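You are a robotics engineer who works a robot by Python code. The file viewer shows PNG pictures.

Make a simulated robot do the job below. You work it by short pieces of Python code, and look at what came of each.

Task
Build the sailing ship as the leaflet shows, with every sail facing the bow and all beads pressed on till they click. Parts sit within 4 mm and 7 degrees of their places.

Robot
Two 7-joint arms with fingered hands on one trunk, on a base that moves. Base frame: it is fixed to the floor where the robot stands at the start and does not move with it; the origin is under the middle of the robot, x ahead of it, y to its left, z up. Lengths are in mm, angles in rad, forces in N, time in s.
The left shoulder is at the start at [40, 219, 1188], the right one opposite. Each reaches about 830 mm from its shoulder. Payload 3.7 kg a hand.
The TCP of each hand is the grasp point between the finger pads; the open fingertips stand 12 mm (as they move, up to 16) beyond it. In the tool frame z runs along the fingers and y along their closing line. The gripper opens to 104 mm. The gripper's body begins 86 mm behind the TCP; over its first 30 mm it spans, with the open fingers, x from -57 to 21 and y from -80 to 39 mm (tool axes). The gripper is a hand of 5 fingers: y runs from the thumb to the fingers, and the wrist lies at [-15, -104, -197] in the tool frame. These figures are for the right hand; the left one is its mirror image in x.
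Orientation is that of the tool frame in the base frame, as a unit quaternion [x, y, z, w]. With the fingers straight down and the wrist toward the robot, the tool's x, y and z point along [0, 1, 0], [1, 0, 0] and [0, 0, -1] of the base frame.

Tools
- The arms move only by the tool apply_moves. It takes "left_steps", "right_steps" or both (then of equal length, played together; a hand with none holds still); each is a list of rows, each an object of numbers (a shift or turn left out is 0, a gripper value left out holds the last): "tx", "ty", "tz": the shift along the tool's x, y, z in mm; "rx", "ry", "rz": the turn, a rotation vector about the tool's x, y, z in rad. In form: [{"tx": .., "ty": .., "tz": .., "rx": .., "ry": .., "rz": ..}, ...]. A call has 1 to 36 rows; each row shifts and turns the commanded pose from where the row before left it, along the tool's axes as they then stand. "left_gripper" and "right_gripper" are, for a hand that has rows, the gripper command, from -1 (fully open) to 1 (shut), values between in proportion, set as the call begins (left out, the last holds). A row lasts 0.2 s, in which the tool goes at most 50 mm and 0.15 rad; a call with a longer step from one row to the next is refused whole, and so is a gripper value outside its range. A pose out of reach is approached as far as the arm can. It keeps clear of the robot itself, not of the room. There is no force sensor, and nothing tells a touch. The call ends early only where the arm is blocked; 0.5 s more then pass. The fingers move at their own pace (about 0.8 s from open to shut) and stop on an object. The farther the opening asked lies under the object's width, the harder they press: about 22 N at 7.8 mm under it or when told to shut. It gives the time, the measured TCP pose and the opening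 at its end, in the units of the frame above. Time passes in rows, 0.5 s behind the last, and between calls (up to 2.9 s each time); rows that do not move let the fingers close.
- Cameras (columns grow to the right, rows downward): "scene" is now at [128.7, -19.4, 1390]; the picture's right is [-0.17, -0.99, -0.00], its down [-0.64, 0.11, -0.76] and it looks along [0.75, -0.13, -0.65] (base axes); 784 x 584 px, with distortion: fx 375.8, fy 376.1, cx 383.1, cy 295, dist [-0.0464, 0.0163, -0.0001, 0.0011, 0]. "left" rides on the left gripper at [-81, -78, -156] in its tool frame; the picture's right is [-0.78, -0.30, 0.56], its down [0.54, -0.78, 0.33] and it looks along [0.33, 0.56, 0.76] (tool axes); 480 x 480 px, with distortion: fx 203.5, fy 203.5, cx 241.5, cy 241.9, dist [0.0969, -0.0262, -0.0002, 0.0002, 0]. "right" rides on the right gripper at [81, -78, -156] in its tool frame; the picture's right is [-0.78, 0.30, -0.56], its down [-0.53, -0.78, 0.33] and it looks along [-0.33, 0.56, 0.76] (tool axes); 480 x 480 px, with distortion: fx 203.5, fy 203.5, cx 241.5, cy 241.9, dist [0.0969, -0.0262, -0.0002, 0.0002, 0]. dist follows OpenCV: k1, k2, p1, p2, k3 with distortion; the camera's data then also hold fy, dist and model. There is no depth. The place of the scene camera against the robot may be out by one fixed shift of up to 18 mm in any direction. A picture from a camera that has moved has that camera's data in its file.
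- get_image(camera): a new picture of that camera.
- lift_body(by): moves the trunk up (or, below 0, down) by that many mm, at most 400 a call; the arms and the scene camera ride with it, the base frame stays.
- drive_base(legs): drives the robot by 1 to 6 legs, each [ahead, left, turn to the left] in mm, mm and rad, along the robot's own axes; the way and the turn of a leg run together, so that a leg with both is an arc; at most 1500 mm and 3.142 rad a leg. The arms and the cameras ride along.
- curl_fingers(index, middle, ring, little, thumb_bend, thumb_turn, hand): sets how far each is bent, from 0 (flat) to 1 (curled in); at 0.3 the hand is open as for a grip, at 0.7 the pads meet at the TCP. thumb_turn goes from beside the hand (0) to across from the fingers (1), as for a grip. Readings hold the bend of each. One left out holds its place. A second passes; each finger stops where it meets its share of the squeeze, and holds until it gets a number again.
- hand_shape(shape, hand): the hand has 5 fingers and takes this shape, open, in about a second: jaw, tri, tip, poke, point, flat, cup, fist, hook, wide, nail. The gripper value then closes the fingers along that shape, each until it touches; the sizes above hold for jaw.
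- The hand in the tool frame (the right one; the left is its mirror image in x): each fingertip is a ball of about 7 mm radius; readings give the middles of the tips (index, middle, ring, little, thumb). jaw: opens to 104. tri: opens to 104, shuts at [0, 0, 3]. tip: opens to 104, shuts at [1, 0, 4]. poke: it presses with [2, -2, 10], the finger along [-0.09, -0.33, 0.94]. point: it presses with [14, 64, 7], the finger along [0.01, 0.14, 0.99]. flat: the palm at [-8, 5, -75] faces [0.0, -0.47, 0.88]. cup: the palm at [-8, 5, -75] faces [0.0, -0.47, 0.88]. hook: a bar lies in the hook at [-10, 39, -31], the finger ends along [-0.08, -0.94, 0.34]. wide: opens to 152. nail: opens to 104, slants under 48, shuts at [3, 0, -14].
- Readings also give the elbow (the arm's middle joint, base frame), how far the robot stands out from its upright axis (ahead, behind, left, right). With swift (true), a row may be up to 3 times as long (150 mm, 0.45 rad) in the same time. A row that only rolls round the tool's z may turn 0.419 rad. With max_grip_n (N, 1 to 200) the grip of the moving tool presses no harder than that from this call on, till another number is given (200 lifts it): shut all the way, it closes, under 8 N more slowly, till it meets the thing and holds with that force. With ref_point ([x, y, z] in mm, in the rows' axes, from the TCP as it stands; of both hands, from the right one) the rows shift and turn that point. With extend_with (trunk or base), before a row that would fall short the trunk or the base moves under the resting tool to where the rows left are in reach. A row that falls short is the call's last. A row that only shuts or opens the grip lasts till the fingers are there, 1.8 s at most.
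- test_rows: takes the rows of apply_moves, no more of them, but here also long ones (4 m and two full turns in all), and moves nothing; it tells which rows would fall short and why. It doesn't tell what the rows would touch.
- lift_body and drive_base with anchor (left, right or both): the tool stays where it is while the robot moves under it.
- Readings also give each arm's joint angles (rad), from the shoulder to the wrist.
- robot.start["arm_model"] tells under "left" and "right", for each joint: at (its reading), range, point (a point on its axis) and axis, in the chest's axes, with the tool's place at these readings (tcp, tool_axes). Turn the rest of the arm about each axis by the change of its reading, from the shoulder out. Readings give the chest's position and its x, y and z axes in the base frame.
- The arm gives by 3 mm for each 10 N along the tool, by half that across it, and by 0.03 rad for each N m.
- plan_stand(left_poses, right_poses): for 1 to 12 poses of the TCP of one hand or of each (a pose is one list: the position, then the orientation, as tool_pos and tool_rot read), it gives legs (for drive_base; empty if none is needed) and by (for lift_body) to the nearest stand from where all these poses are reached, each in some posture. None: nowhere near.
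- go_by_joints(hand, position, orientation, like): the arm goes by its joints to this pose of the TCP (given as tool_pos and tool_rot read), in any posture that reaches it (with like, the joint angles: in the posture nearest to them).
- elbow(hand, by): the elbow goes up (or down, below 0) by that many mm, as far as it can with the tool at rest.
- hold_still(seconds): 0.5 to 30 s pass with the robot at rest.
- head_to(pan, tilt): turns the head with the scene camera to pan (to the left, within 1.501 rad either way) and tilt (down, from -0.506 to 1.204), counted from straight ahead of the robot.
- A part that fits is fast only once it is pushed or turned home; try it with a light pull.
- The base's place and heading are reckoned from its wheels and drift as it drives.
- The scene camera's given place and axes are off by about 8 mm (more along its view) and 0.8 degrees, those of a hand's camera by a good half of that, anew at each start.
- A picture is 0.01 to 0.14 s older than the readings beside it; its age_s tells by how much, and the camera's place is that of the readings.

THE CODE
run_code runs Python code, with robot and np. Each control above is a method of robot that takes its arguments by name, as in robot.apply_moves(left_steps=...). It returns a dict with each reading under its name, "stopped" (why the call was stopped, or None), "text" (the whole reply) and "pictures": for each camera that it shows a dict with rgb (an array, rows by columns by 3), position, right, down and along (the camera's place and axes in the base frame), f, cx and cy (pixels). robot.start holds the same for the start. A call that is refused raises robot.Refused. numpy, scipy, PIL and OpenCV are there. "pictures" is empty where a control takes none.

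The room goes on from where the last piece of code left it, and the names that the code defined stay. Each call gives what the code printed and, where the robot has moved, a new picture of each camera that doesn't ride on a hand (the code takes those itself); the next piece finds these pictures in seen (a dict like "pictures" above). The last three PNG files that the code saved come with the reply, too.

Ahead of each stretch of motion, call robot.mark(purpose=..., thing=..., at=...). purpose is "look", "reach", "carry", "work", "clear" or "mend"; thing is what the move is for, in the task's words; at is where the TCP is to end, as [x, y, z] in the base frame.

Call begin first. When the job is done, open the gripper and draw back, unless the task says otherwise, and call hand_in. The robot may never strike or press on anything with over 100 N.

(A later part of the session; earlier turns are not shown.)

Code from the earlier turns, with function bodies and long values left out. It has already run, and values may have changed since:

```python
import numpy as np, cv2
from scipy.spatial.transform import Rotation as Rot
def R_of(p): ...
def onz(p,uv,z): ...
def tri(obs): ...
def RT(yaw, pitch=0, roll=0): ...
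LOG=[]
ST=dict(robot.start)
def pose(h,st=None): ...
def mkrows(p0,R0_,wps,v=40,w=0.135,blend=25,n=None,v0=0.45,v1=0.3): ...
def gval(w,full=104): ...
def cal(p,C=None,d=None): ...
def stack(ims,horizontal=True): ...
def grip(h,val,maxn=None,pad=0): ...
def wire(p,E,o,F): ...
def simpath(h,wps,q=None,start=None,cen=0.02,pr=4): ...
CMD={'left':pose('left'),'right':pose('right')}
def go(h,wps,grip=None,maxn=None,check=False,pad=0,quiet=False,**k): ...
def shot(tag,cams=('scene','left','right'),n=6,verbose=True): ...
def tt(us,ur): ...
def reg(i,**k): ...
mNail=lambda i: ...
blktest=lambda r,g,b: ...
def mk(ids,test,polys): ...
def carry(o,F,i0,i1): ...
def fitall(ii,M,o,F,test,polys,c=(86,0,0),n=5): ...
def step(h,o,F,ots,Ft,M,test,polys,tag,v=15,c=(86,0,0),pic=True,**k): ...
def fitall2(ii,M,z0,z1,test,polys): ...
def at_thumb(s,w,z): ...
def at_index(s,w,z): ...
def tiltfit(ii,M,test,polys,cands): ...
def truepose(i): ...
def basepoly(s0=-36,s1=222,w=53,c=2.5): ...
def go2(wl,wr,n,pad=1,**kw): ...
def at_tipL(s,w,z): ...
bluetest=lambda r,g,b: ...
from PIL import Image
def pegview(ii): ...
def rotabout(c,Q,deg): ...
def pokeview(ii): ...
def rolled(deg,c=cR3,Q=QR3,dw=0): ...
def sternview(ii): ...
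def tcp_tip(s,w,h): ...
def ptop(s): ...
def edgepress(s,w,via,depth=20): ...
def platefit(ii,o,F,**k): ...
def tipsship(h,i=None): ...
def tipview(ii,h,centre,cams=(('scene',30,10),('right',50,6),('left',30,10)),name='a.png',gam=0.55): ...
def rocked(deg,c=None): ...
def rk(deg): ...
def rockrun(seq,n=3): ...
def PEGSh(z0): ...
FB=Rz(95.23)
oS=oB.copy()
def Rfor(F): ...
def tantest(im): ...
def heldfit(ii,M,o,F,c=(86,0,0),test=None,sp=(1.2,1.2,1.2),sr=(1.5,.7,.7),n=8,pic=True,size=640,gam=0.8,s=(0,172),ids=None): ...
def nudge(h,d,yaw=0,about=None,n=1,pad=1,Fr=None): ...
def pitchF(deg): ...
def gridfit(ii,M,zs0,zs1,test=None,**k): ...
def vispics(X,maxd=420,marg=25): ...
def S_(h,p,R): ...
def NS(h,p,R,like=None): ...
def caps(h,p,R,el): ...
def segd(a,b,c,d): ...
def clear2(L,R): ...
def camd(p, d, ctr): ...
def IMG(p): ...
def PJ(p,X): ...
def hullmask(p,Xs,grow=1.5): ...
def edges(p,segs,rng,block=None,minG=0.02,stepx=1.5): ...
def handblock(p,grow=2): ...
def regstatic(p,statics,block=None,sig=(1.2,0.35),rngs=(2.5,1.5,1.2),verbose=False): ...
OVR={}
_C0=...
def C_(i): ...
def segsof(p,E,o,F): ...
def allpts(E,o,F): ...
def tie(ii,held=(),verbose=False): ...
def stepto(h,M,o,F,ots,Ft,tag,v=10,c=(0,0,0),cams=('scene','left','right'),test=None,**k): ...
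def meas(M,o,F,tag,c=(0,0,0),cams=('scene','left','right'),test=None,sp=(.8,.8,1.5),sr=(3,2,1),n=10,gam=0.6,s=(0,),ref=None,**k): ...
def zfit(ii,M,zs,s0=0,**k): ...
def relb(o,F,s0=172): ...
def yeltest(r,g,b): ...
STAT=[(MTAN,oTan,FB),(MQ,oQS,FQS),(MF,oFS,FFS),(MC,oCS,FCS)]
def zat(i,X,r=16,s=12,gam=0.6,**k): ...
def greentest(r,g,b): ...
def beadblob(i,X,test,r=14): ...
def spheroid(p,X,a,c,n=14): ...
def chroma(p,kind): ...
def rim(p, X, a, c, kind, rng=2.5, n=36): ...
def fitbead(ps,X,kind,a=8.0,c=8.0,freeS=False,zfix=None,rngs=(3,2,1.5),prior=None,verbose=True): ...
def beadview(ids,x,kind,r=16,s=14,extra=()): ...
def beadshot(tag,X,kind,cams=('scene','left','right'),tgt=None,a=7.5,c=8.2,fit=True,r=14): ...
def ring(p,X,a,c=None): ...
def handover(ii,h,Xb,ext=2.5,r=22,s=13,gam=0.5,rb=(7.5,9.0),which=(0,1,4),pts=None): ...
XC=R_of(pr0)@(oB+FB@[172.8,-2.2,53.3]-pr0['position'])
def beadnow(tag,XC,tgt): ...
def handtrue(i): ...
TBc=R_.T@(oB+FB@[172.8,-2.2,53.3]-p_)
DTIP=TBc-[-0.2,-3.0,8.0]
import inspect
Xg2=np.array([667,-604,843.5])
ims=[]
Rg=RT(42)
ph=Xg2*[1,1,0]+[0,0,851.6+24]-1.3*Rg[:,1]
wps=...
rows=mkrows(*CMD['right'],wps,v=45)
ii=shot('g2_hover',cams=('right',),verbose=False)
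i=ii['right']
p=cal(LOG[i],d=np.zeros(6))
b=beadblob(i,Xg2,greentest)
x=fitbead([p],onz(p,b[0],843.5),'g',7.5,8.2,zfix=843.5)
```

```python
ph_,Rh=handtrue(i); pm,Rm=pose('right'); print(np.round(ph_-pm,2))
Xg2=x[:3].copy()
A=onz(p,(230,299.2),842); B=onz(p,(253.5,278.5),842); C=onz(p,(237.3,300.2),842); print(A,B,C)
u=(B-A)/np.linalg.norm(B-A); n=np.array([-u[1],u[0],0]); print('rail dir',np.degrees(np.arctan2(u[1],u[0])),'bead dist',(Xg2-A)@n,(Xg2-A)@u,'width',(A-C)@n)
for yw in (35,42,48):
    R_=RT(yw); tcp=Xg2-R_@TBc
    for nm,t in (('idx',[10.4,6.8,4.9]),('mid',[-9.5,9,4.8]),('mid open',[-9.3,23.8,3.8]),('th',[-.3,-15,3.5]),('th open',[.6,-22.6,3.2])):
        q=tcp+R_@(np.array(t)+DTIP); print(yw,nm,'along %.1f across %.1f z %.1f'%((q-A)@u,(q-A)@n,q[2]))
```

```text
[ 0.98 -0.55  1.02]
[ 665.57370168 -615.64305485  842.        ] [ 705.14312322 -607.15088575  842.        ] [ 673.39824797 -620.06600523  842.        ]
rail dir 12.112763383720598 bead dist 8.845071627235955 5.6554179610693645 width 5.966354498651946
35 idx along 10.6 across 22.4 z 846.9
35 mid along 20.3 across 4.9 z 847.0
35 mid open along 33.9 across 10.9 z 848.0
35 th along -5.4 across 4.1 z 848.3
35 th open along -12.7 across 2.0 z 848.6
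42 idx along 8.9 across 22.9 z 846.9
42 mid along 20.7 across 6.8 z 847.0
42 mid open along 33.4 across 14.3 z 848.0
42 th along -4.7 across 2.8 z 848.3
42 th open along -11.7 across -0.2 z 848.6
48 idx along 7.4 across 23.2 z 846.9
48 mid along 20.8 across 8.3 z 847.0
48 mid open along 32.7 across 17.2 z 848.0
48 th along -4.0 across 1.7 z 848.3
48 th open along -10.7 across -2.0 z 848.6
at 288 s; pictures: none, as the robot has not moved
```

```python
want=Xg2-Rh@TBc+[0,0,0.7]; d=want-ph_; print(d)
c,Q=CMD['right']
go('right',[(c+d*[1,1,0.35],Q),(c+d,Q)],v=10,blend=1,pad=1)
def rshot(tag):
    ii=shot(tag,cams=('right',),verbose=False); i=ii['right']; OVR[i]=cal(LOG[i],d=np.zeros(6)); return i
i=rshot('g2_down'); p=C_(i); ph_,Rh=handtrue(i)
x=fitbead([p],Xg2,'g',7.5,8.2,zfix=843.5); print('bead in hand',np.round(Rh.T@(x[:3]-ph_),2),'want',TBc)
zat(i,x[:3],r=30,s=12,gam=0.6,lines=[ring(p,x[:3],7.5,8.2)]).save('a.png')
```

```text
[  6.6253269   -0.11656858 -22.07982808]
right t 289.3 at [ 671.5 -606.3  851.9] yaw 41.9 meas-cmd [-1.2 -1.3 -1.6] deg [ 0.07 -0.41 -0.05] w 32.2 q [ 1.65  2.51 -2.01  1.6   2.19 -0.94 -1.39]
bead [ 669.83 -604.75  843.5     7.51    8.2 ] n [36] med 0.51
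bead in hand [ 2.63 -2.75  9.36] want [ 1.09830809 -1.72185263  8.32354198]
at 289 s; pictures: scene, a.png
```

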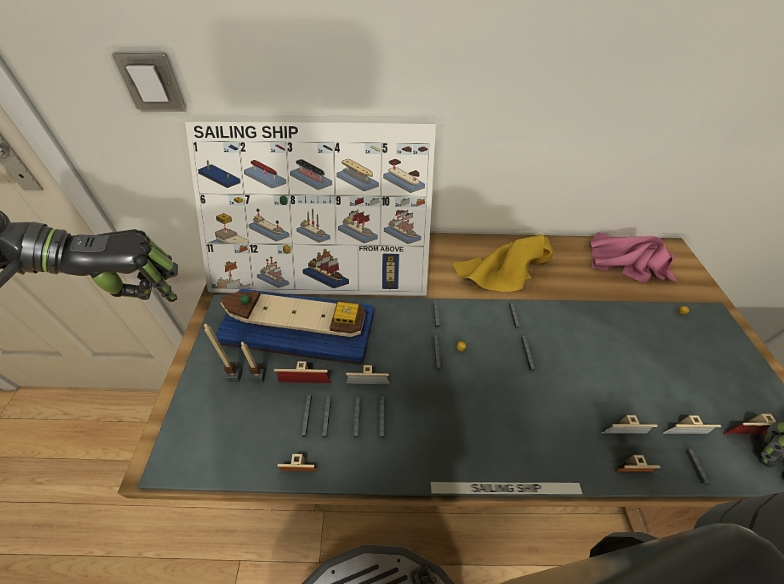

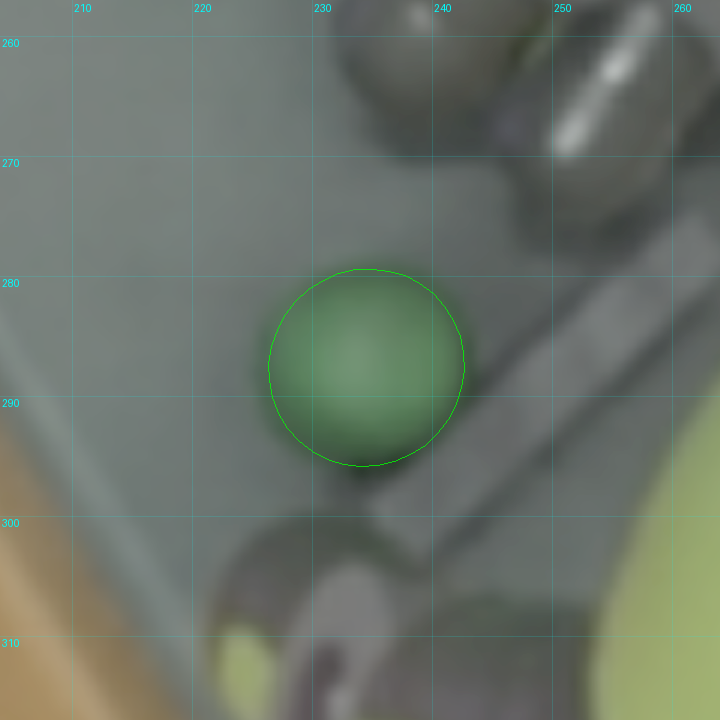

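```python
c,Q=CMD['right']
go('right',[(c+Q@np.array([1.5,-0.7,0.5]),Q)],n=1,pad=0)
grip('right',1,maxn=8)
i=rshot('g2_closed'); p=C_(i); ph_,Rh=handtrue(i); X=ph_+Rh@TBc
im1=zat(i,X,r=24,s=14,gam=0.5,lines=[ring(p,X,7.5,8.2)])
robot.mark(purpose='carry',thing='second green bead',at=(oS+[0,0,62]).tolist())
c,Q=CMD['right']
go('right',[(c+[0,0,24],Q)],n=3,pad=1)
i=rshot('g2_up'); p=C_(i); ph_,Rh=handtrue(i); X=ph_+Rh@TBc
print(ST['right_fingertips'])
stack([im1,zat(i,X,r=24,s=14,gam=0.5,lines=[ring(p,X,7.5,8.2)])]).save('a.png')
```

```text
right t 290.0 at [ 671.1 -604.5  852. ] yaw 41.9 meas-cmd [-0.  -0.2 -1. ] deg [ 0.12 -0.3  -0.05] w 32.2 q [ 1.65  2.51 -2.01  1.61  2.19 -0.94 -1.39]
right [ 670.8 -604.4  851.8] yaw 41.9 z-axis [ 0.006  0.004 -1.   ] w 7.3 q [ 1.65  2.51 -2.01  1.61  2.19 -0.94 -1.39] elbow [347.1, -585.0, 1163.2]
t 291.5 stopped None chest [292.0, -123.2, 1189.0]
[[9.2, 5.9, 3.6], [-8.4, 8.0, 4.0], [-25.2, -7.0, -57.2], [-36.4, -7.8, -62.9], [1.0, -16.3, 2.9]]
right t 292.8 at [ 670.6 -605.2  875.7] yaw 41.9 meas-cmd [-0.5 -0.9 -1.3] deg [ 0.22 -0.35 -0.05] w 6.6 q [ 1.6   2.53 -1.94  1.64  2.2  -0.97 -1.36]
[[9.1, 4.6, 4.4], [-9.4, 6.3, 3.4], [-24.9, -5.9, -64.3], [-36.3, -5.6, -70.2], [0.0, -16.2, 3.2]]
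at 293 s; pictures: scene, a.png
```

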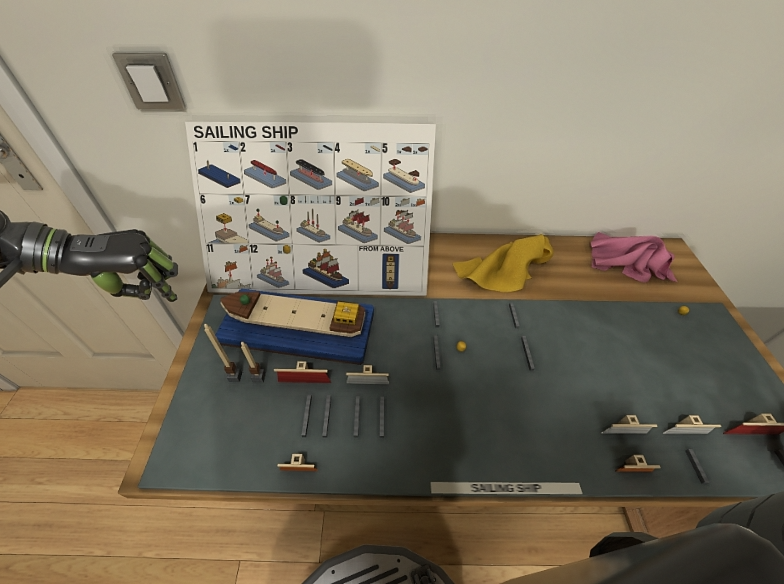

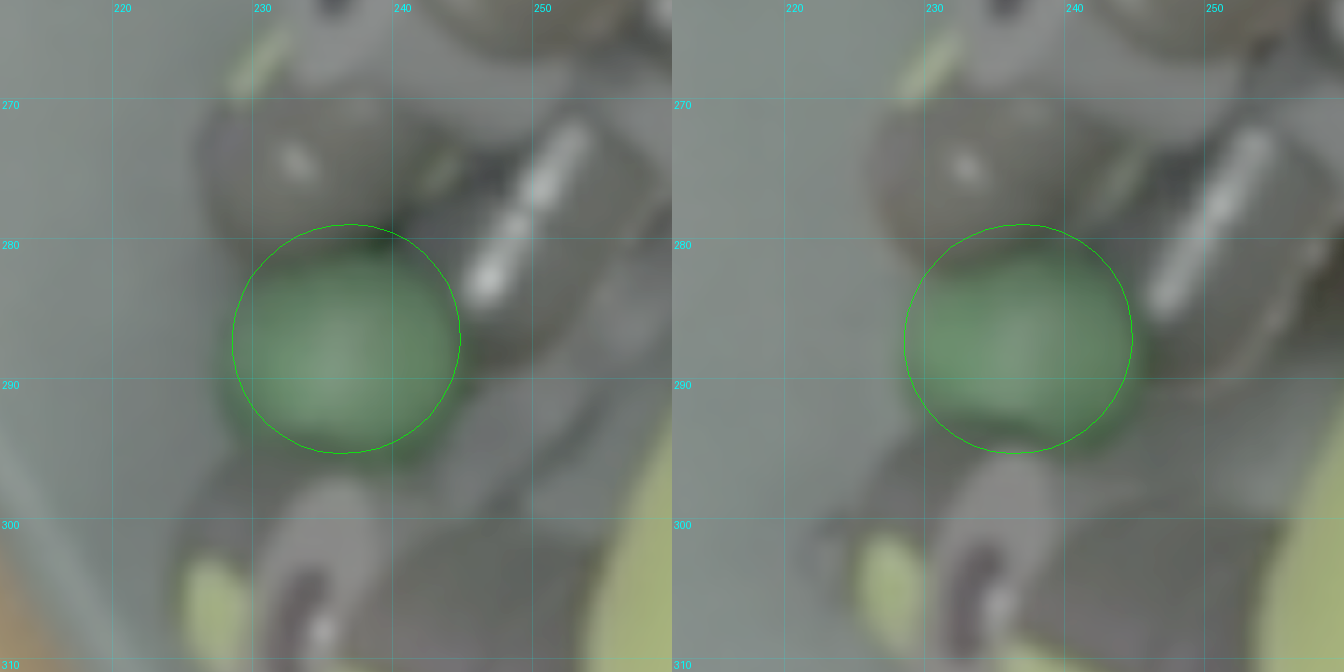

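```python
Xs=oS+FB@[0.15,-0.15,53.0]
R10=RT(10)
hov=Xs+[0,0,18]-R10@TBc
wps=[(np.array([690,-580,915.]),RT(40)),(np.array([750,-505,945.]),RT(35)),(np.array([835,-290,960.]),RT(22)),(np.array([785,-40,960.]),RT(12)),(hov+[0,0,10],R10),(hov,R10)]
go('right',wps,v=42,pad=1,check=True)
X,ii=beadnow('g2_hover_pin',XC,Xs)
```

```text
right t 297.9 at [759.7  40.  937.1] yaw 10.3 meas-cmd [-2.2 -1.9 -1.8] deg [-0.16 -0.01  0.3 ] w 6.6 q [ 1.06  0.52 -1.16  2.01  0.54 -1.9   1.52]
bead - target [-3.61  0.26 14.39] h 67.4 tips [[7.7, 4.9, 4.2], [-7.3, 7.4, 4.4], [-0.5, -15.5, 2.1]]
at 298 s; pictures: scene, a.png
```

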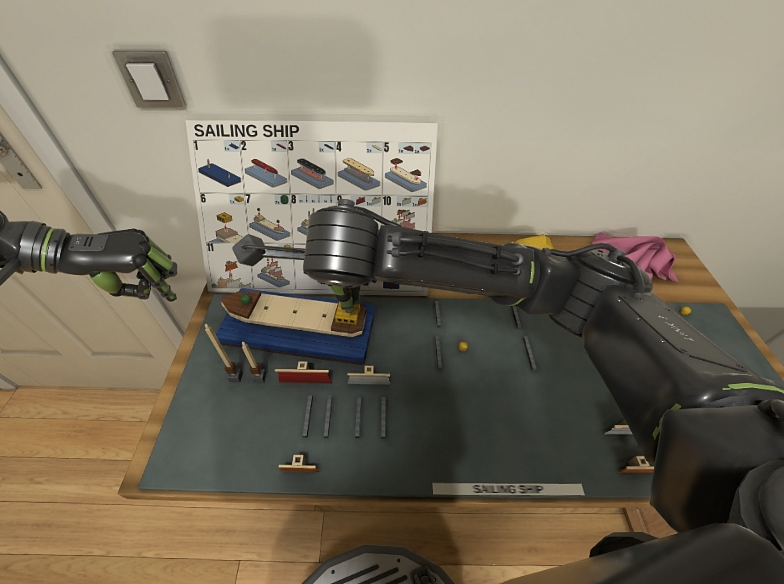

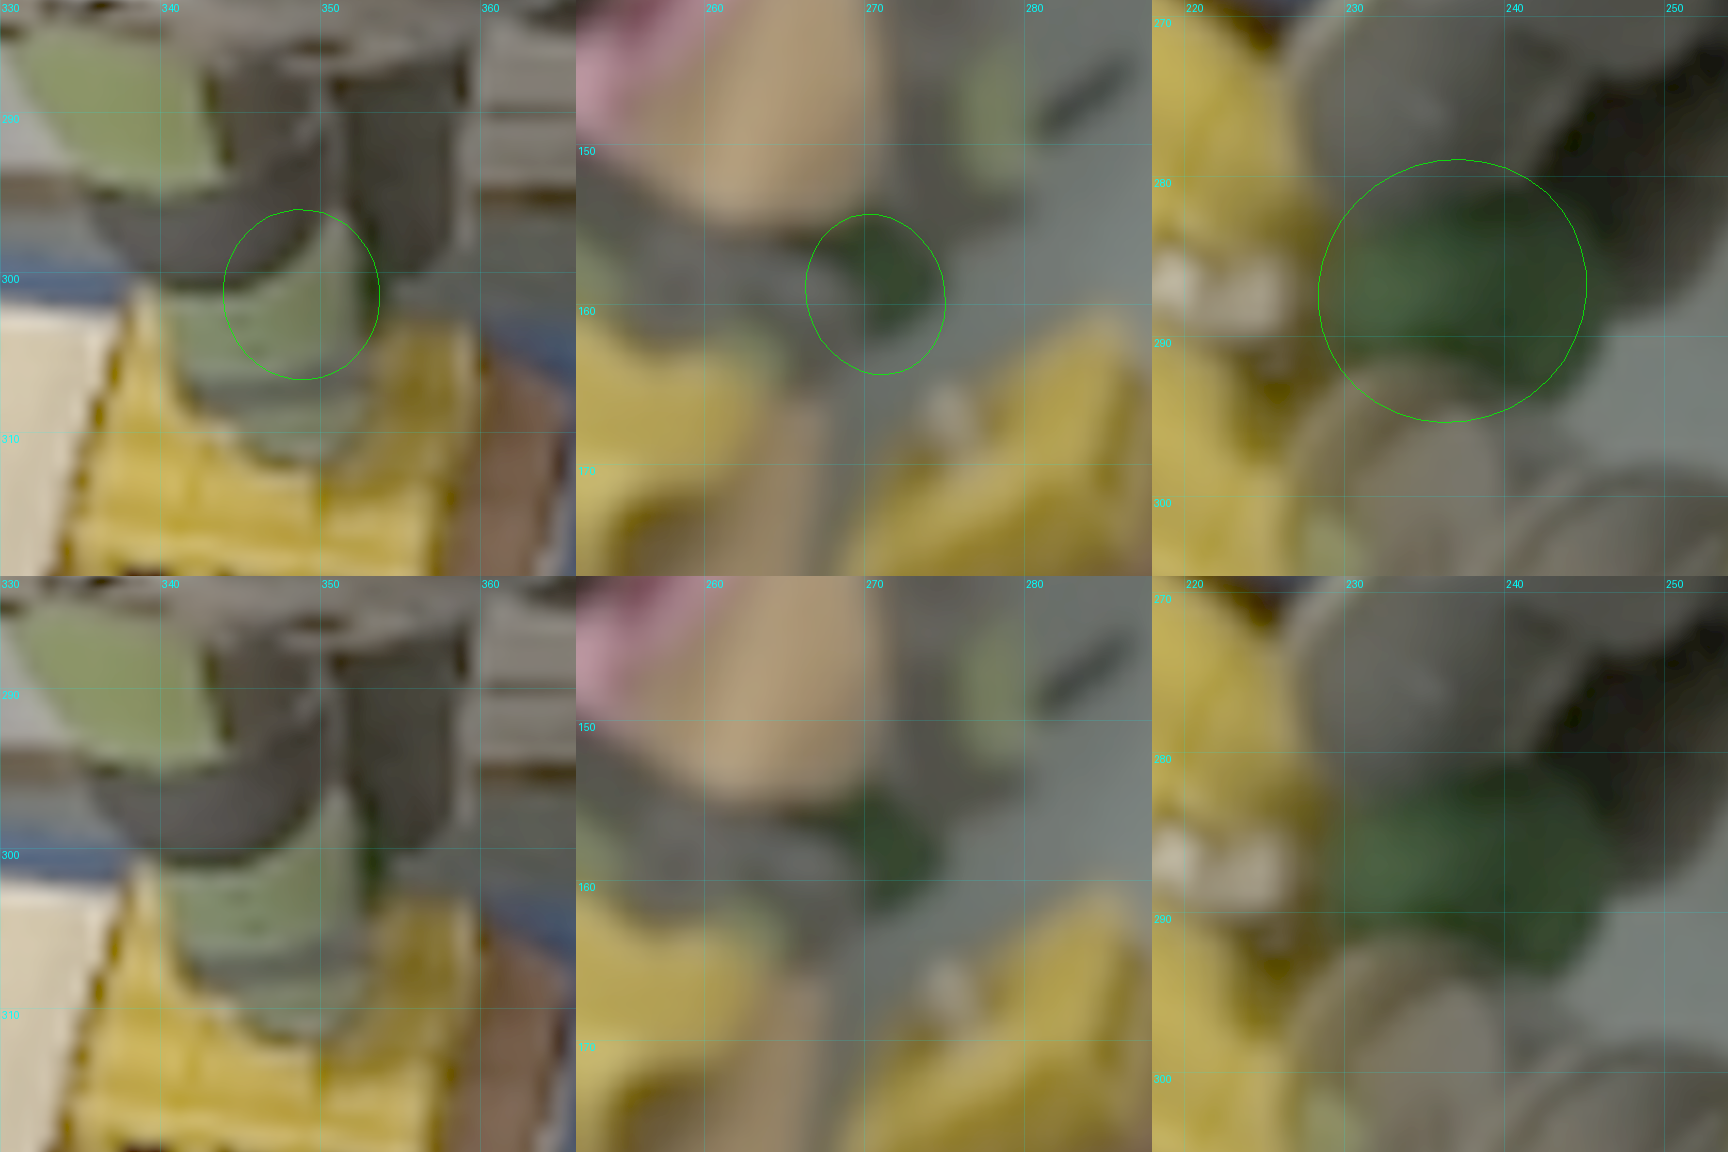

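```python
pl,pr_=C_(ii['left']),C_(ii['right'])
Xb,res=tri([(pl,(270.5,158.0)),(pr_,(238.0,286.7))]); print('bead',np.round(FB.T@(Xb-oS),2),res)
Xp,res=tri([(pl,(275.2,166.6)),(pr_,(224.3,287.5))]); print('pin',np.round(FB.T@(Xp-oS),2),res)
x=fitbead([pl,pr_],Xb,'g',7.5,7.8); print(np.round(FB.T@(x[:3]-oS),2))
ph_,Rh=handtrue(ii['right']); print('in hand',np.round(Rh.T@(Xb-ph_),2),np.round(Rh.T@(x[:3]-ph_),2),TBc)
stack([zat(i,Xb,r=22,s=18,gam=0.45,lines=[ring(C_(i),Xb,7.5,7.8),ring(C_(i),Xs+[0,0,0.2],1.9,1.9)]) for i in (ii['left'],ii['right'])]).save('a.png')
```

```text
bead [-3.3   0.82 70.08] [array([-0.3,  0.1]), array([-0.2,  0.5])]
pin [ 2.23  1.83 53.59] [array([-0.2,  0.1]), array([-0.1,  0.3])]
bead [762.02  38.07 928.04   7.49   7.8 ] n [21, 34] med 0.67
[-4.58 -1.73 68.44]
in hand [ 1.32 -2.42  5.62] [-0.2  -0.01  7.28] [ 1.09830809 -1.72185263  8.32354198]
at 298 s; pictures: a.png
```

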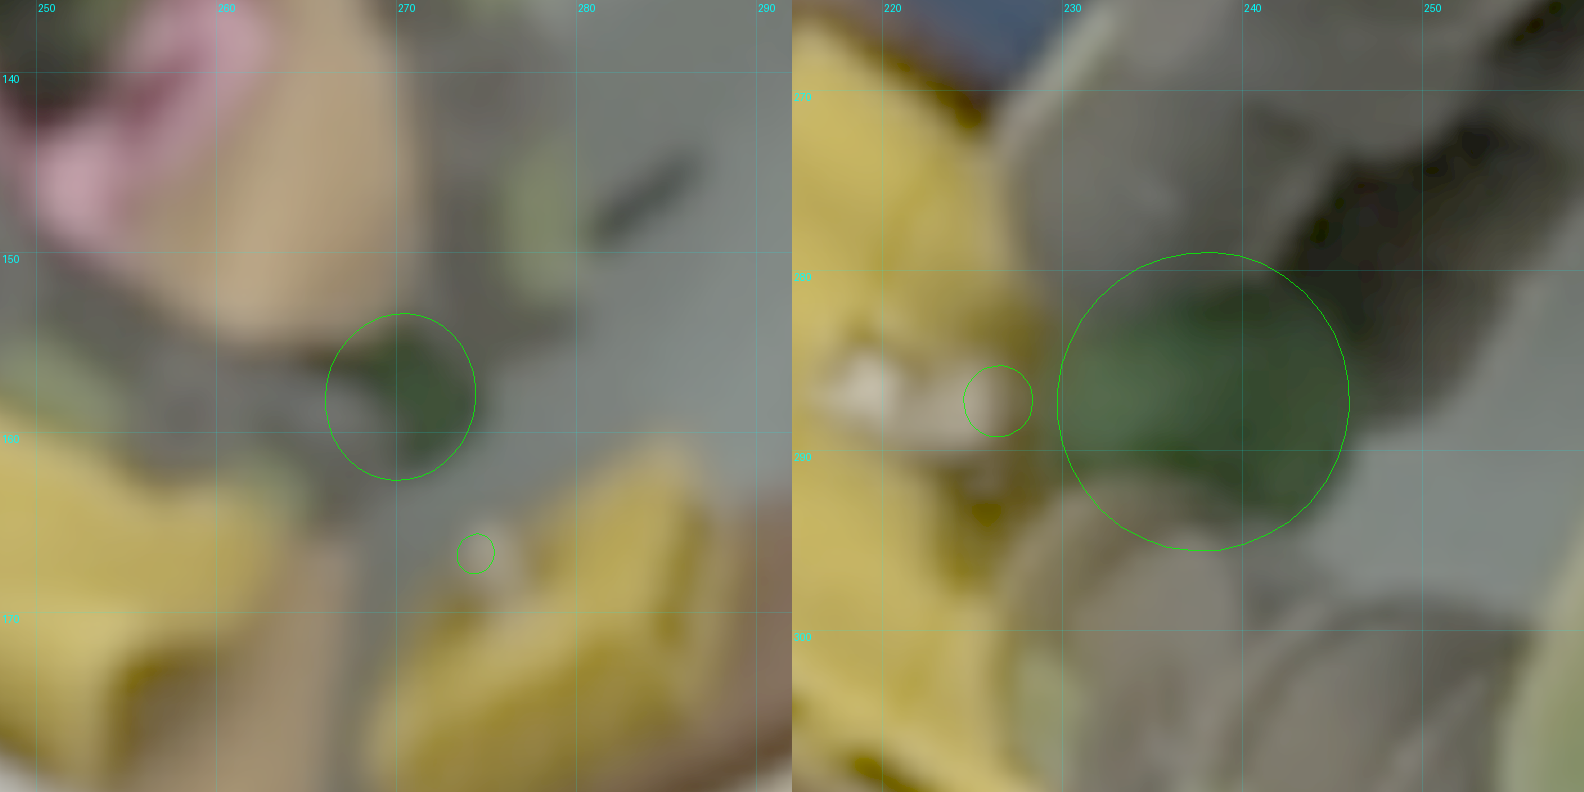

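```python
print(type(STAT), len(STAT), [type(s) for s in STAT][:4])
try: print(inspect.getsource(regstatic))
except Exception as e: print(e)
def statlines(p):
    L=[]
    for M,o,F in STAT: L+=wire(p,M,o,F)
    return L
ims=[]
for cam,r_,s_ in (('right',55,8),('left',40,11)):
    i=ii[cam]; p=C_(i)
    ims.append(zat(i,oS+FB@[25,0,40],r=r_,s=s_,gam=0.6,lines=statlines(p)+[ring(p,Xs+[0,0,0.2],1.9,1.9)]))
stack(ims).save('a.png')
```

```text
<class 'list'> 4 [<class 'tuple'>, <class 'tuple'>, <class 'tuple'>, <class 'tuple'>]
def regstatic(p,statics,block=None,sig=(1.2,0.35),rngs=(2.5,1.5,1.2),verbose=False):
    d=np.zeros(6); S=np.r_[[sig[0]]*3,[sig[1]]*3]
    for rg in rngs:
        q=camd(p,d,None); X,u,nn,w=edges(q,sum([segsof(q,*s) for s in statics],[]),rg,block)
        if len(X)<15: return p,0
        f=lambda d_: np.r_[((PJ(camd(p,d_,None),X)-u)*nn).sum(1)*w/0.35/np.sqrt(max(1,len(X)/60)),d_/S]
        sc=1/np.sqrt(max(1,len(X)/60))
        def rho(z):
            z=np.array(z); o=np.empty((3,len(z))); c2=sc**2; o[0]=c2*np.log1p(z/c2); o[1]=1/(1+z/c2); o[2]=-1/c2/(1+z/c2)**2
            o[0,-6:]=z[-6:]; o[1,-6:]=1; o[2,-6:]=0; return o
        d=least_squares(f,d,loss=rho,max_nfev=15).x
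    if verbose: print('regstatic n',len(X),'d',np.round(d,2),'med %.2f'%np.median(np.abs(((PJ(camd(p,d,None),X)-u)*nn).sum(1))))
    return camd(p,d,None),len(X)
at 298 s; pictures: a.png
```

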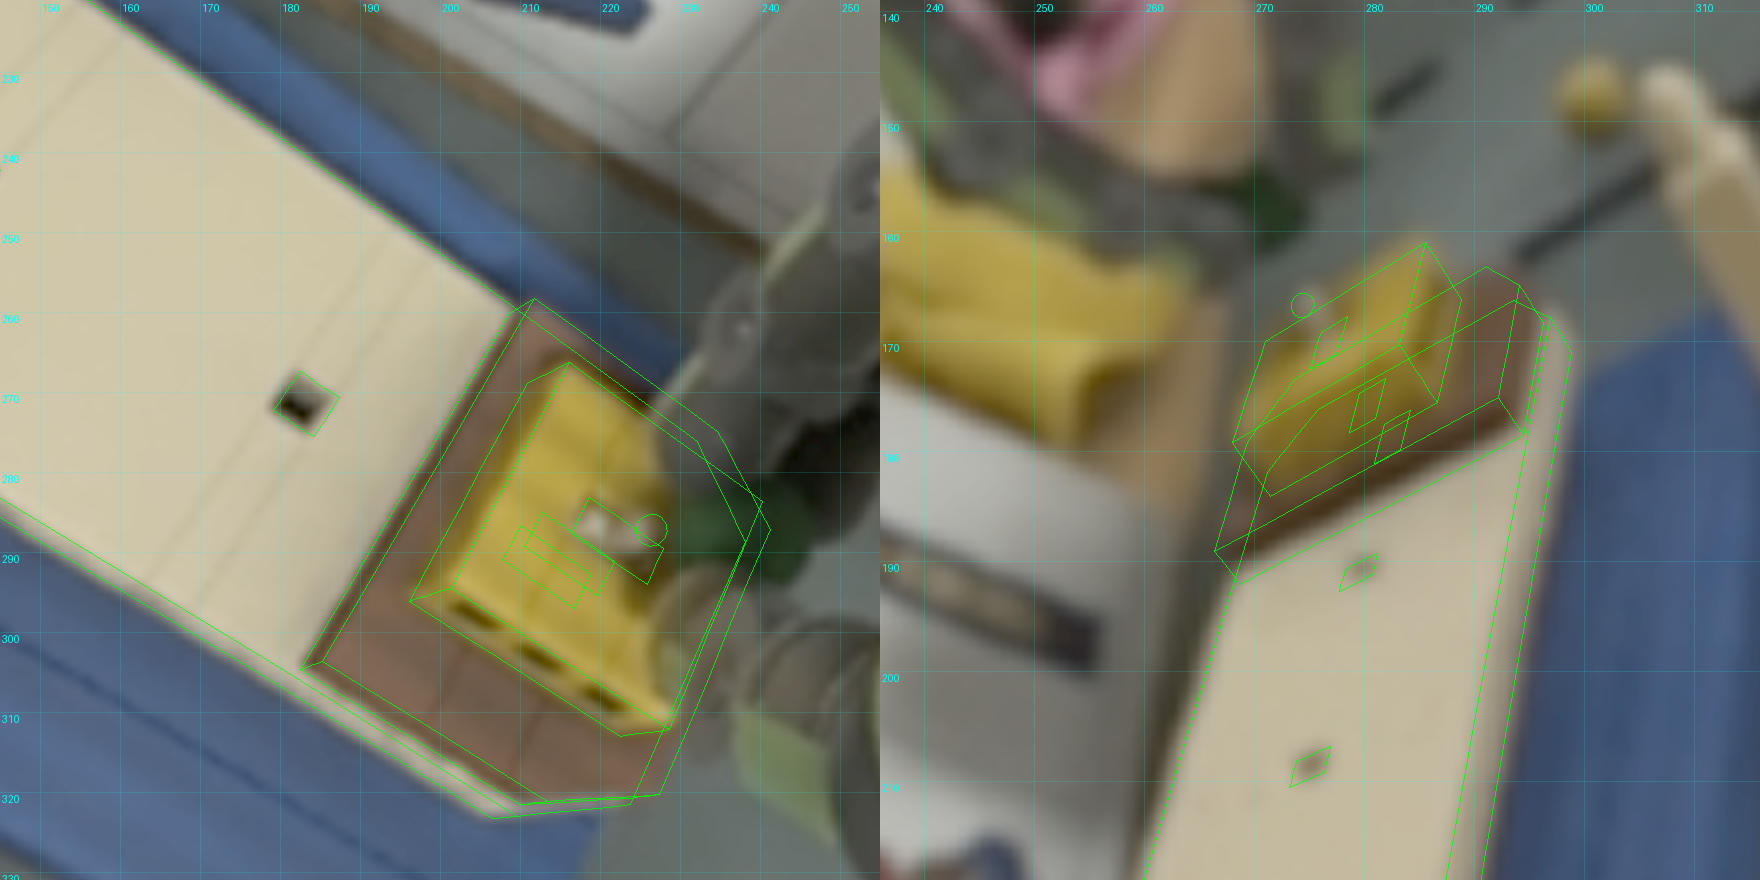

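```python
def camray_pt(i,uv,ztool):
    # point on the right camera's ray that has the given tool z
    p=C_(i); ph_,Rh=handtrue(i); a=onz(p,uv,p['position'][2]-100)-p['position']; a0=Rh.T@(p['position']-ph_); d=Rh.T@a
    t=(ztool-a0[2])/d[2]; return p['position']+t*a
Xb=camray_pt(ii['right'],(238.0,286.7),6.8); pc=C_(ii['right']); XC2=R_of(pc)@(Xb-pc['position']); print(np.round(FB.T@(Xb-Xs),2),XC2,XC)
d=FB.T@(Xs-Xb)
nudge('right',[d[0],d[1],-4.2],n=2)
X,ii=beadnow('g2_over_pin',XC2,Xs)
```

```text
[-3.93 -0.13 15.91] [ -3.30252974  42.25049305 192.77947544] [ -4.5218585   42.84287971 193.63665088]
right t 298.6 at [759.6  43.1 933.8] yaw 10.3 meas-cmd [-1.8 -2.6 -0.9] deg [-0.16 -0.01  0.3 ] w 7.1 q [ 1.06  0.52 -1.17  1.99  0.53 -1.9   1.52]
bead - target [ 0.12 -0.55 13.09] h 66.1 tips [[9.3, 4.7, 4.5], [-7.3, 7.4, 4.4], [0.0, -14.9, 2.5]]
at 299 s; pictures: scene, a.png
```

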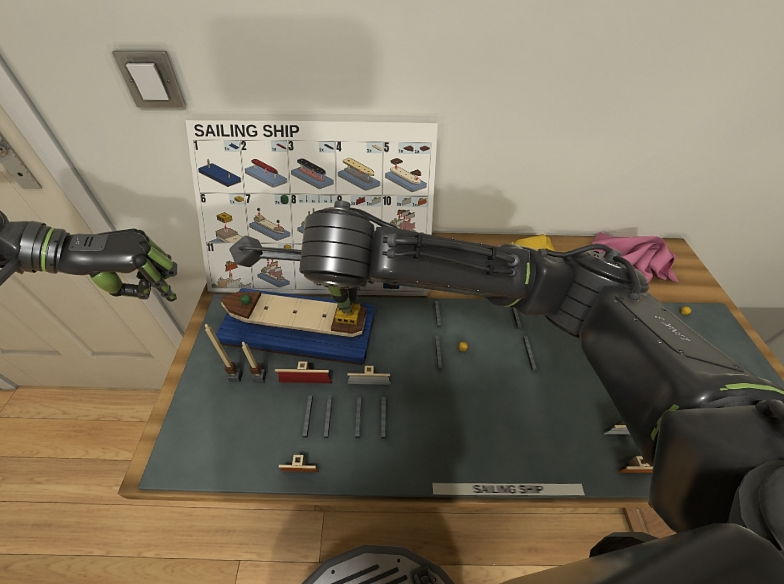

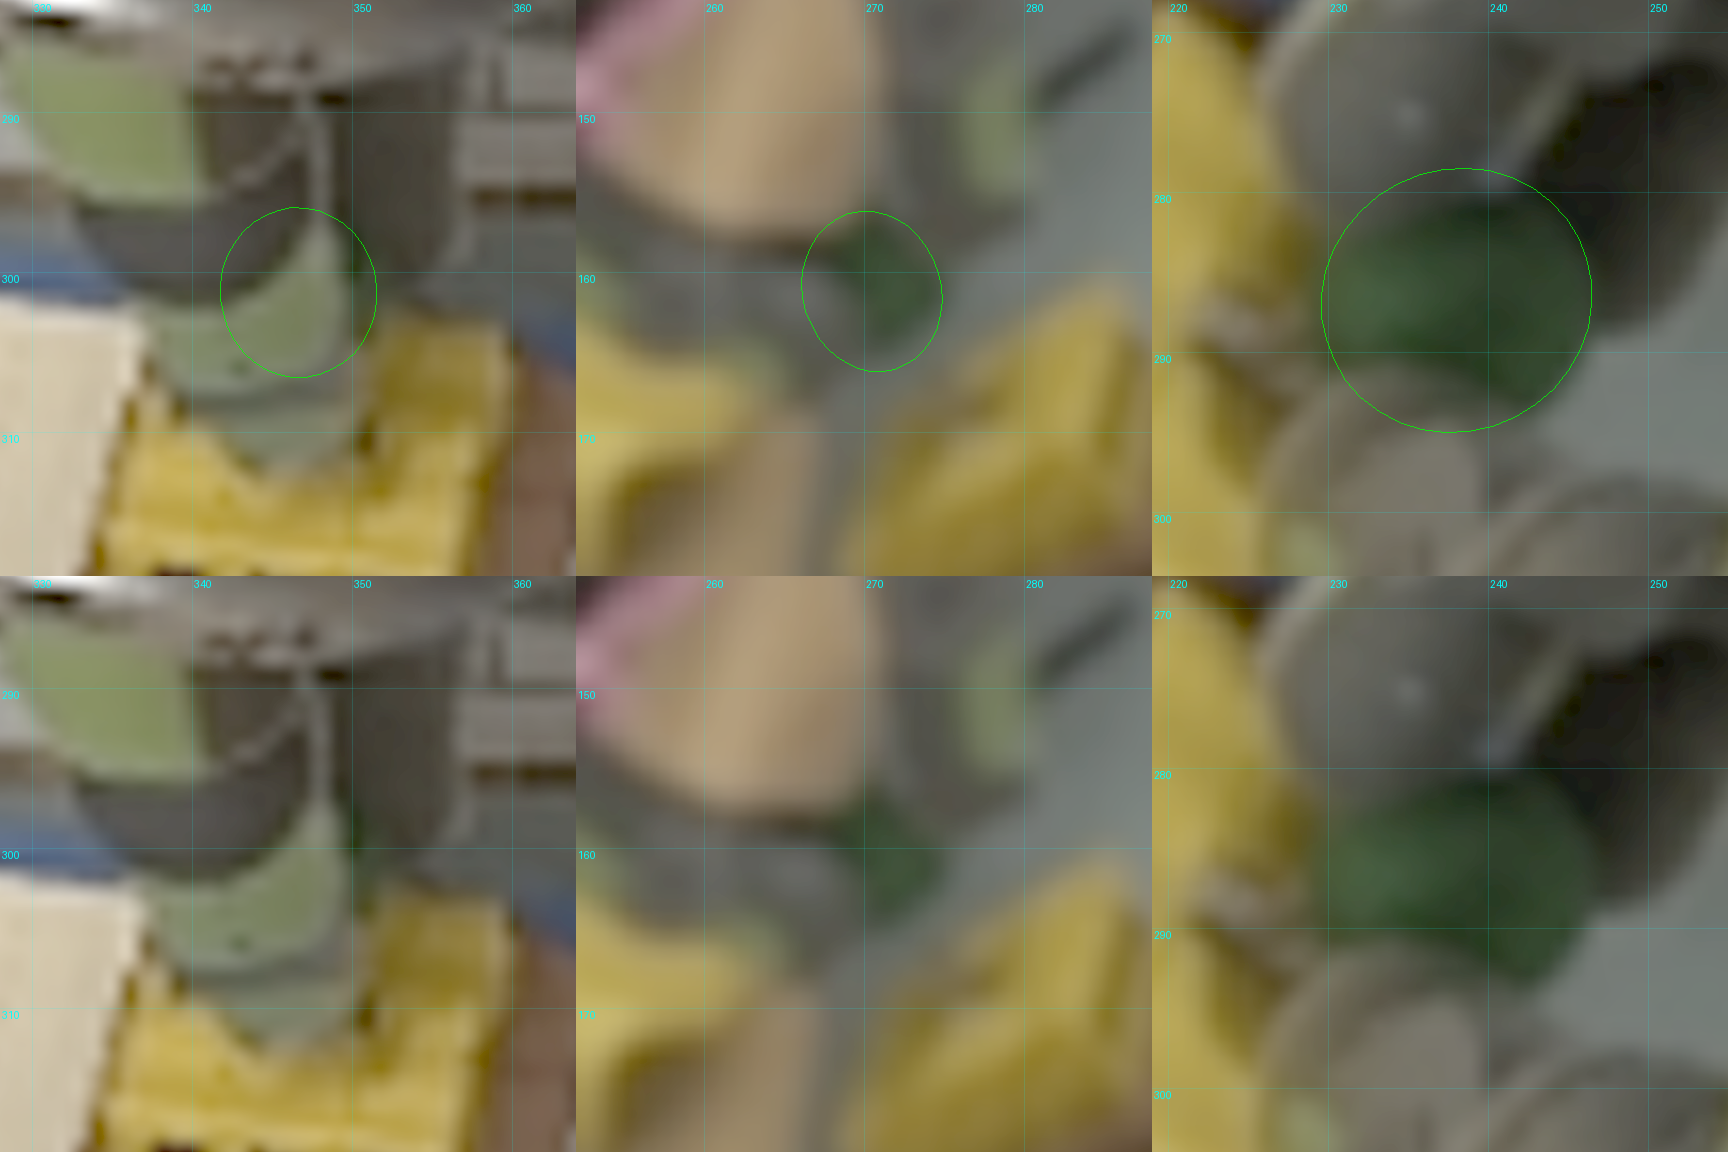

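```python
nudge('right',[-0.1,0.5,-7.5],n=3)
X,ii=beadnow('g2_on_pin',XC2,Xs)
```

```text
right t 299.5 at [758.3  44.6 926.8] yaw 10.3 meas-cmd [-2.6 -1.  -0.4] deg [-0.16 -0.01  0.3 ] w 7.1 q [ 1.05  0.52 -1.18  1.99  0.52 -1.88  1.52]
bead - target [ 2.35 -0.35  6.17] h 59.2 tips [[9.3, 4.7, 4.5], [-7.3, 7.4, 4.4], [0.0, -14.9, 2.5]]
at 300 s; pictures: scene, a.png
```

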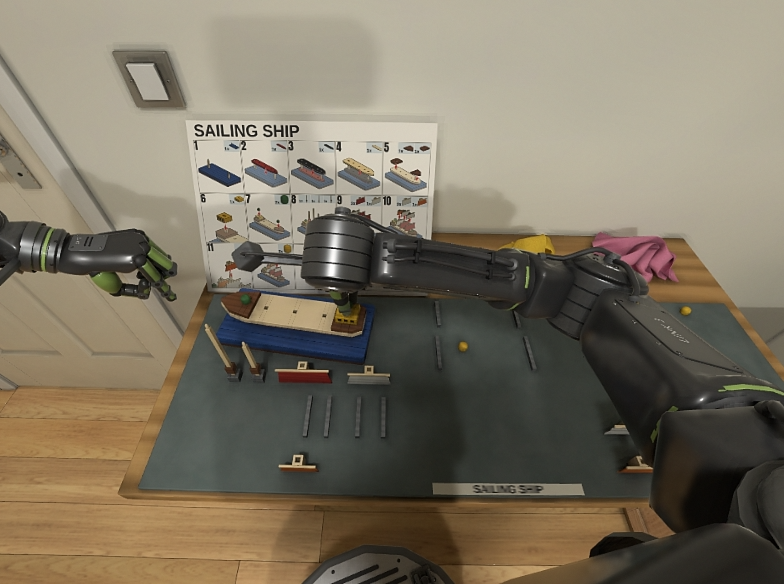

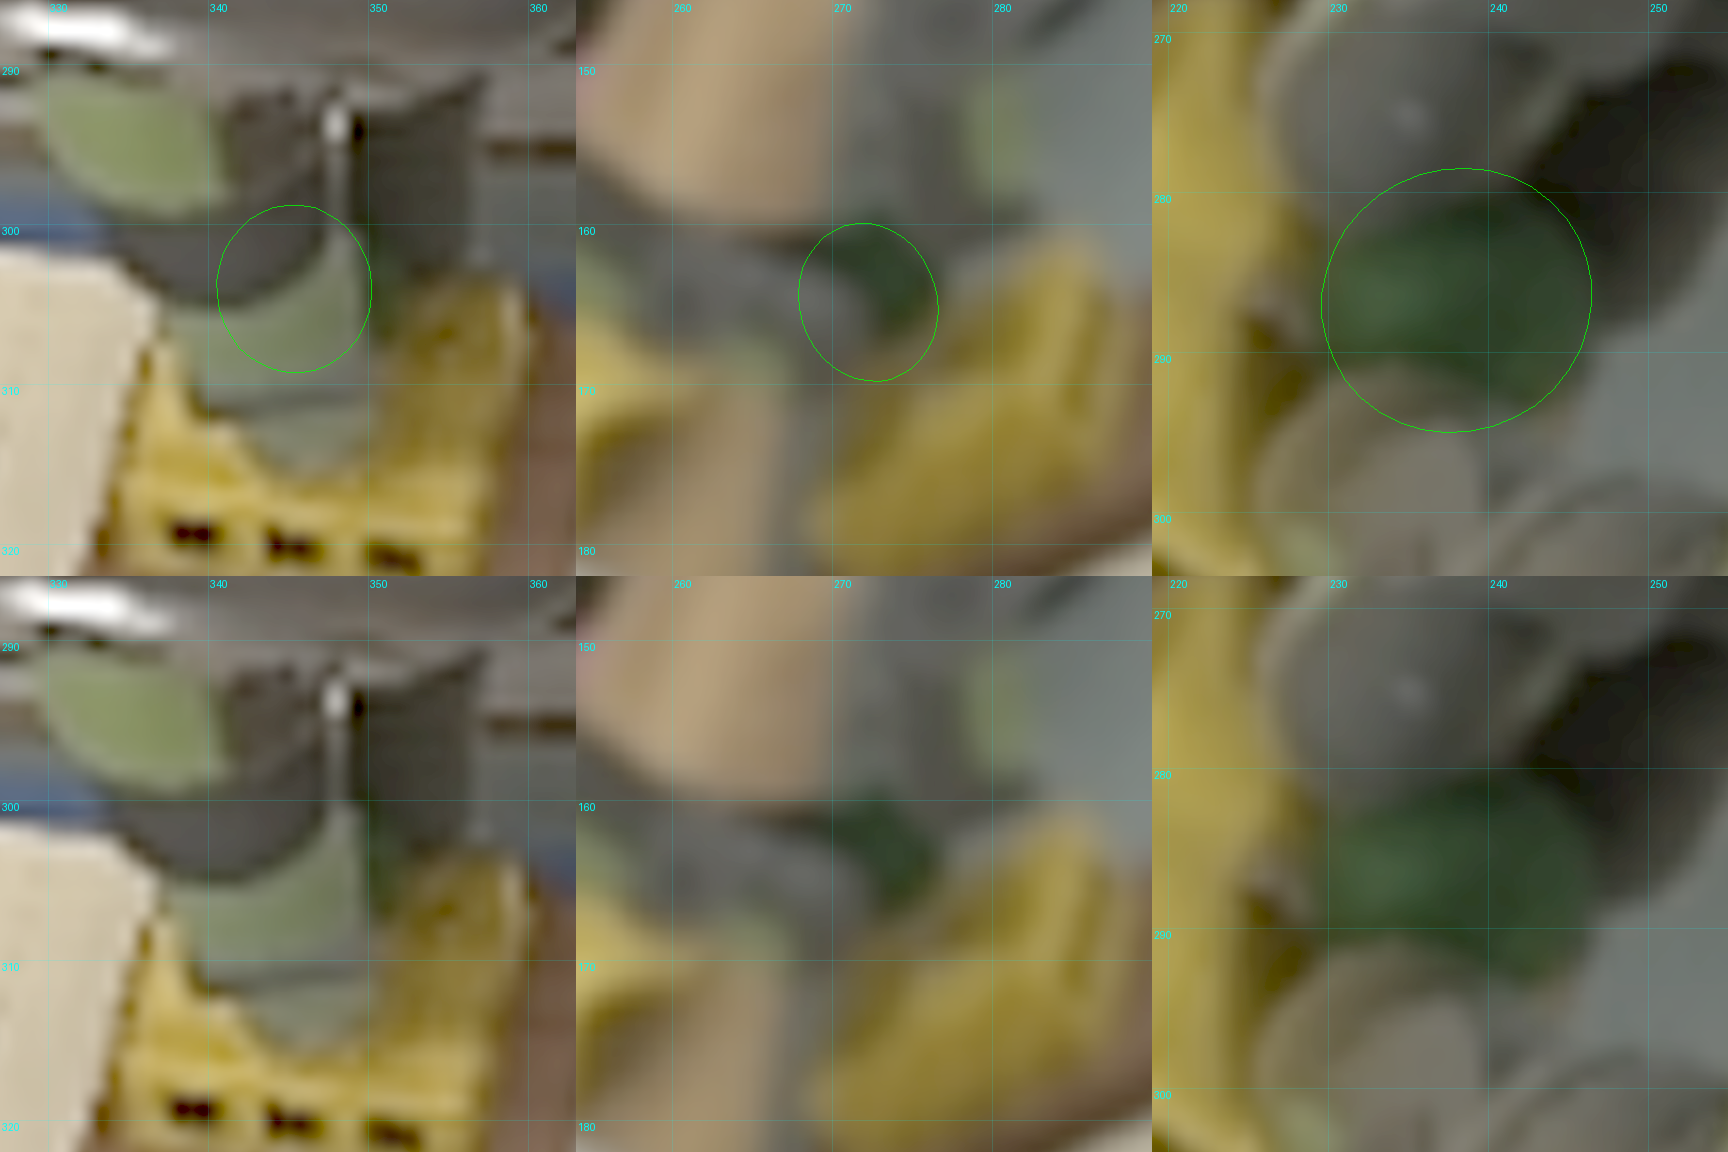

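```python
jj={k:v-3 for k,v in ii.items()}
for s_ in (jj,ii):
    i=s_['right']; ph_,Rh=handtrue(i); pm,Rm=pose('right',LOG[i]['st']); print(np.round(FB.T@(ph_-oS),2),np.round(FB.T@(pm-oS),2),np.round(Rot.from_matrix(Rh@Rm.T).as_rotvec(degrees=True),2),LOG[i]['st']['chest position'])
rows_=[]
for s_ in (jj,ii):
    ims=[]
    for cam,r_,sc in (('right',40,8),('scene',32,10),('left',32,10)):
        i=s_[cam]; p=C_(i)
        ims.append(zat(i,oS+FB@[12,0,45],r=r_,s=sc,gam=0.6,lines=statlines(p)))
    rows_.append(stack(ims))
stack(rows_,horizontal=False).save('a.png')
```

```text
[-0.29 -2.13 72.9 ] [ 0.65  0.22 74.2 ] [-0.18 -0.11  0.57] [294.7, -120.0, 1187.4]
[ 1.94 -1.94 65.98] [ 2.27  1.38 67.2 ] [-0.14 -0.01  0.62] [294.7, -120.1, 1187.4]
at 300 s; pictures: a.png
```

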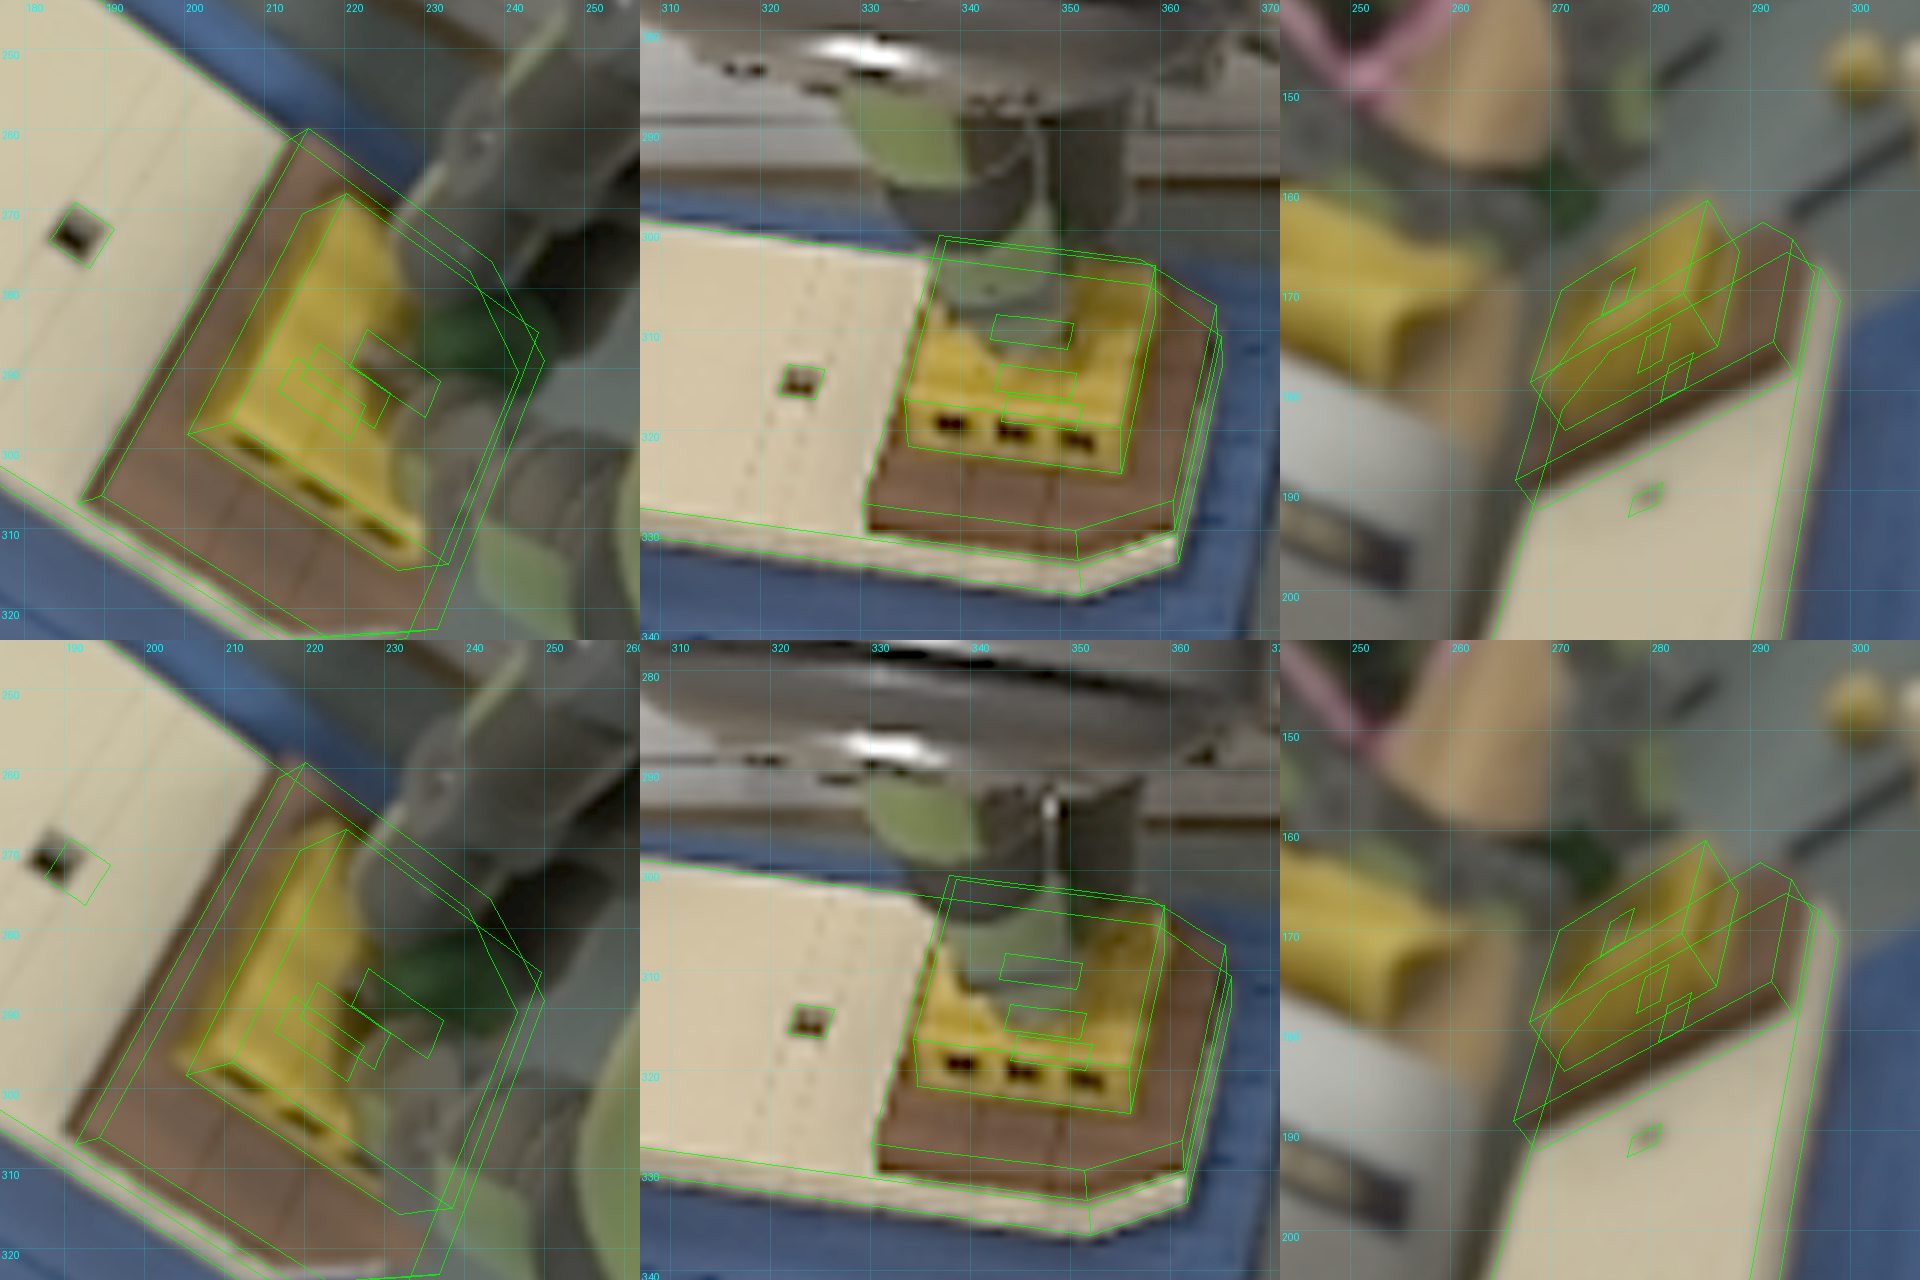

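```python
from scipy.spatial import ConvexHull
for M,o,F in STAT: print(len(M),np.round(FB.T@(o-oS),2),np.round(Rot.from_matrix(F@FB.T).as_rotvec(degrees=True),2),np.round(np.min([e[0] for e in M],0),1),np.round(np.max([e[0] for e in M],0),1))
p=_C0(ii['right']); q=camd(p,np.array([1.,0,0,0,0,0]),None); print(q['position']-p['position']); q=camd(p,np.array([0,0,0,1.,0,0]),None); print(q['position']-p['position'],Rot.from_matrix(R_of(q).T@R_of(p)).as_rotvec(degrees=True))
```

```text
50 [-0.15 -0.1  24.  ] [0. 0. 0.] [-26.  -29.   -7.6] [220.7  29.    0. ]
22 [ 0.54 -0.35 31.75] [-0.48  0.53  0.34] [-26. -28.  -8.] [22. 28.  0.]
22 [171.34  -0.39  31.94] [ 0.33  0.55 -0.15] [-13.  -26.7  -8. ] [46.5 26.7  0. ]
16 [ 0.4   0.07 45.18] [1.22 0.64 1.2 ] [-17.  -16.5 -12. ] [17.  16.5  0. ]
[1. 0. 0.]
[0. 0. 0.] [1.00000000e+00 1.74586548e-15 2.04265032e-15]
at 300 s; pictures: none, as the robot has not moved
```

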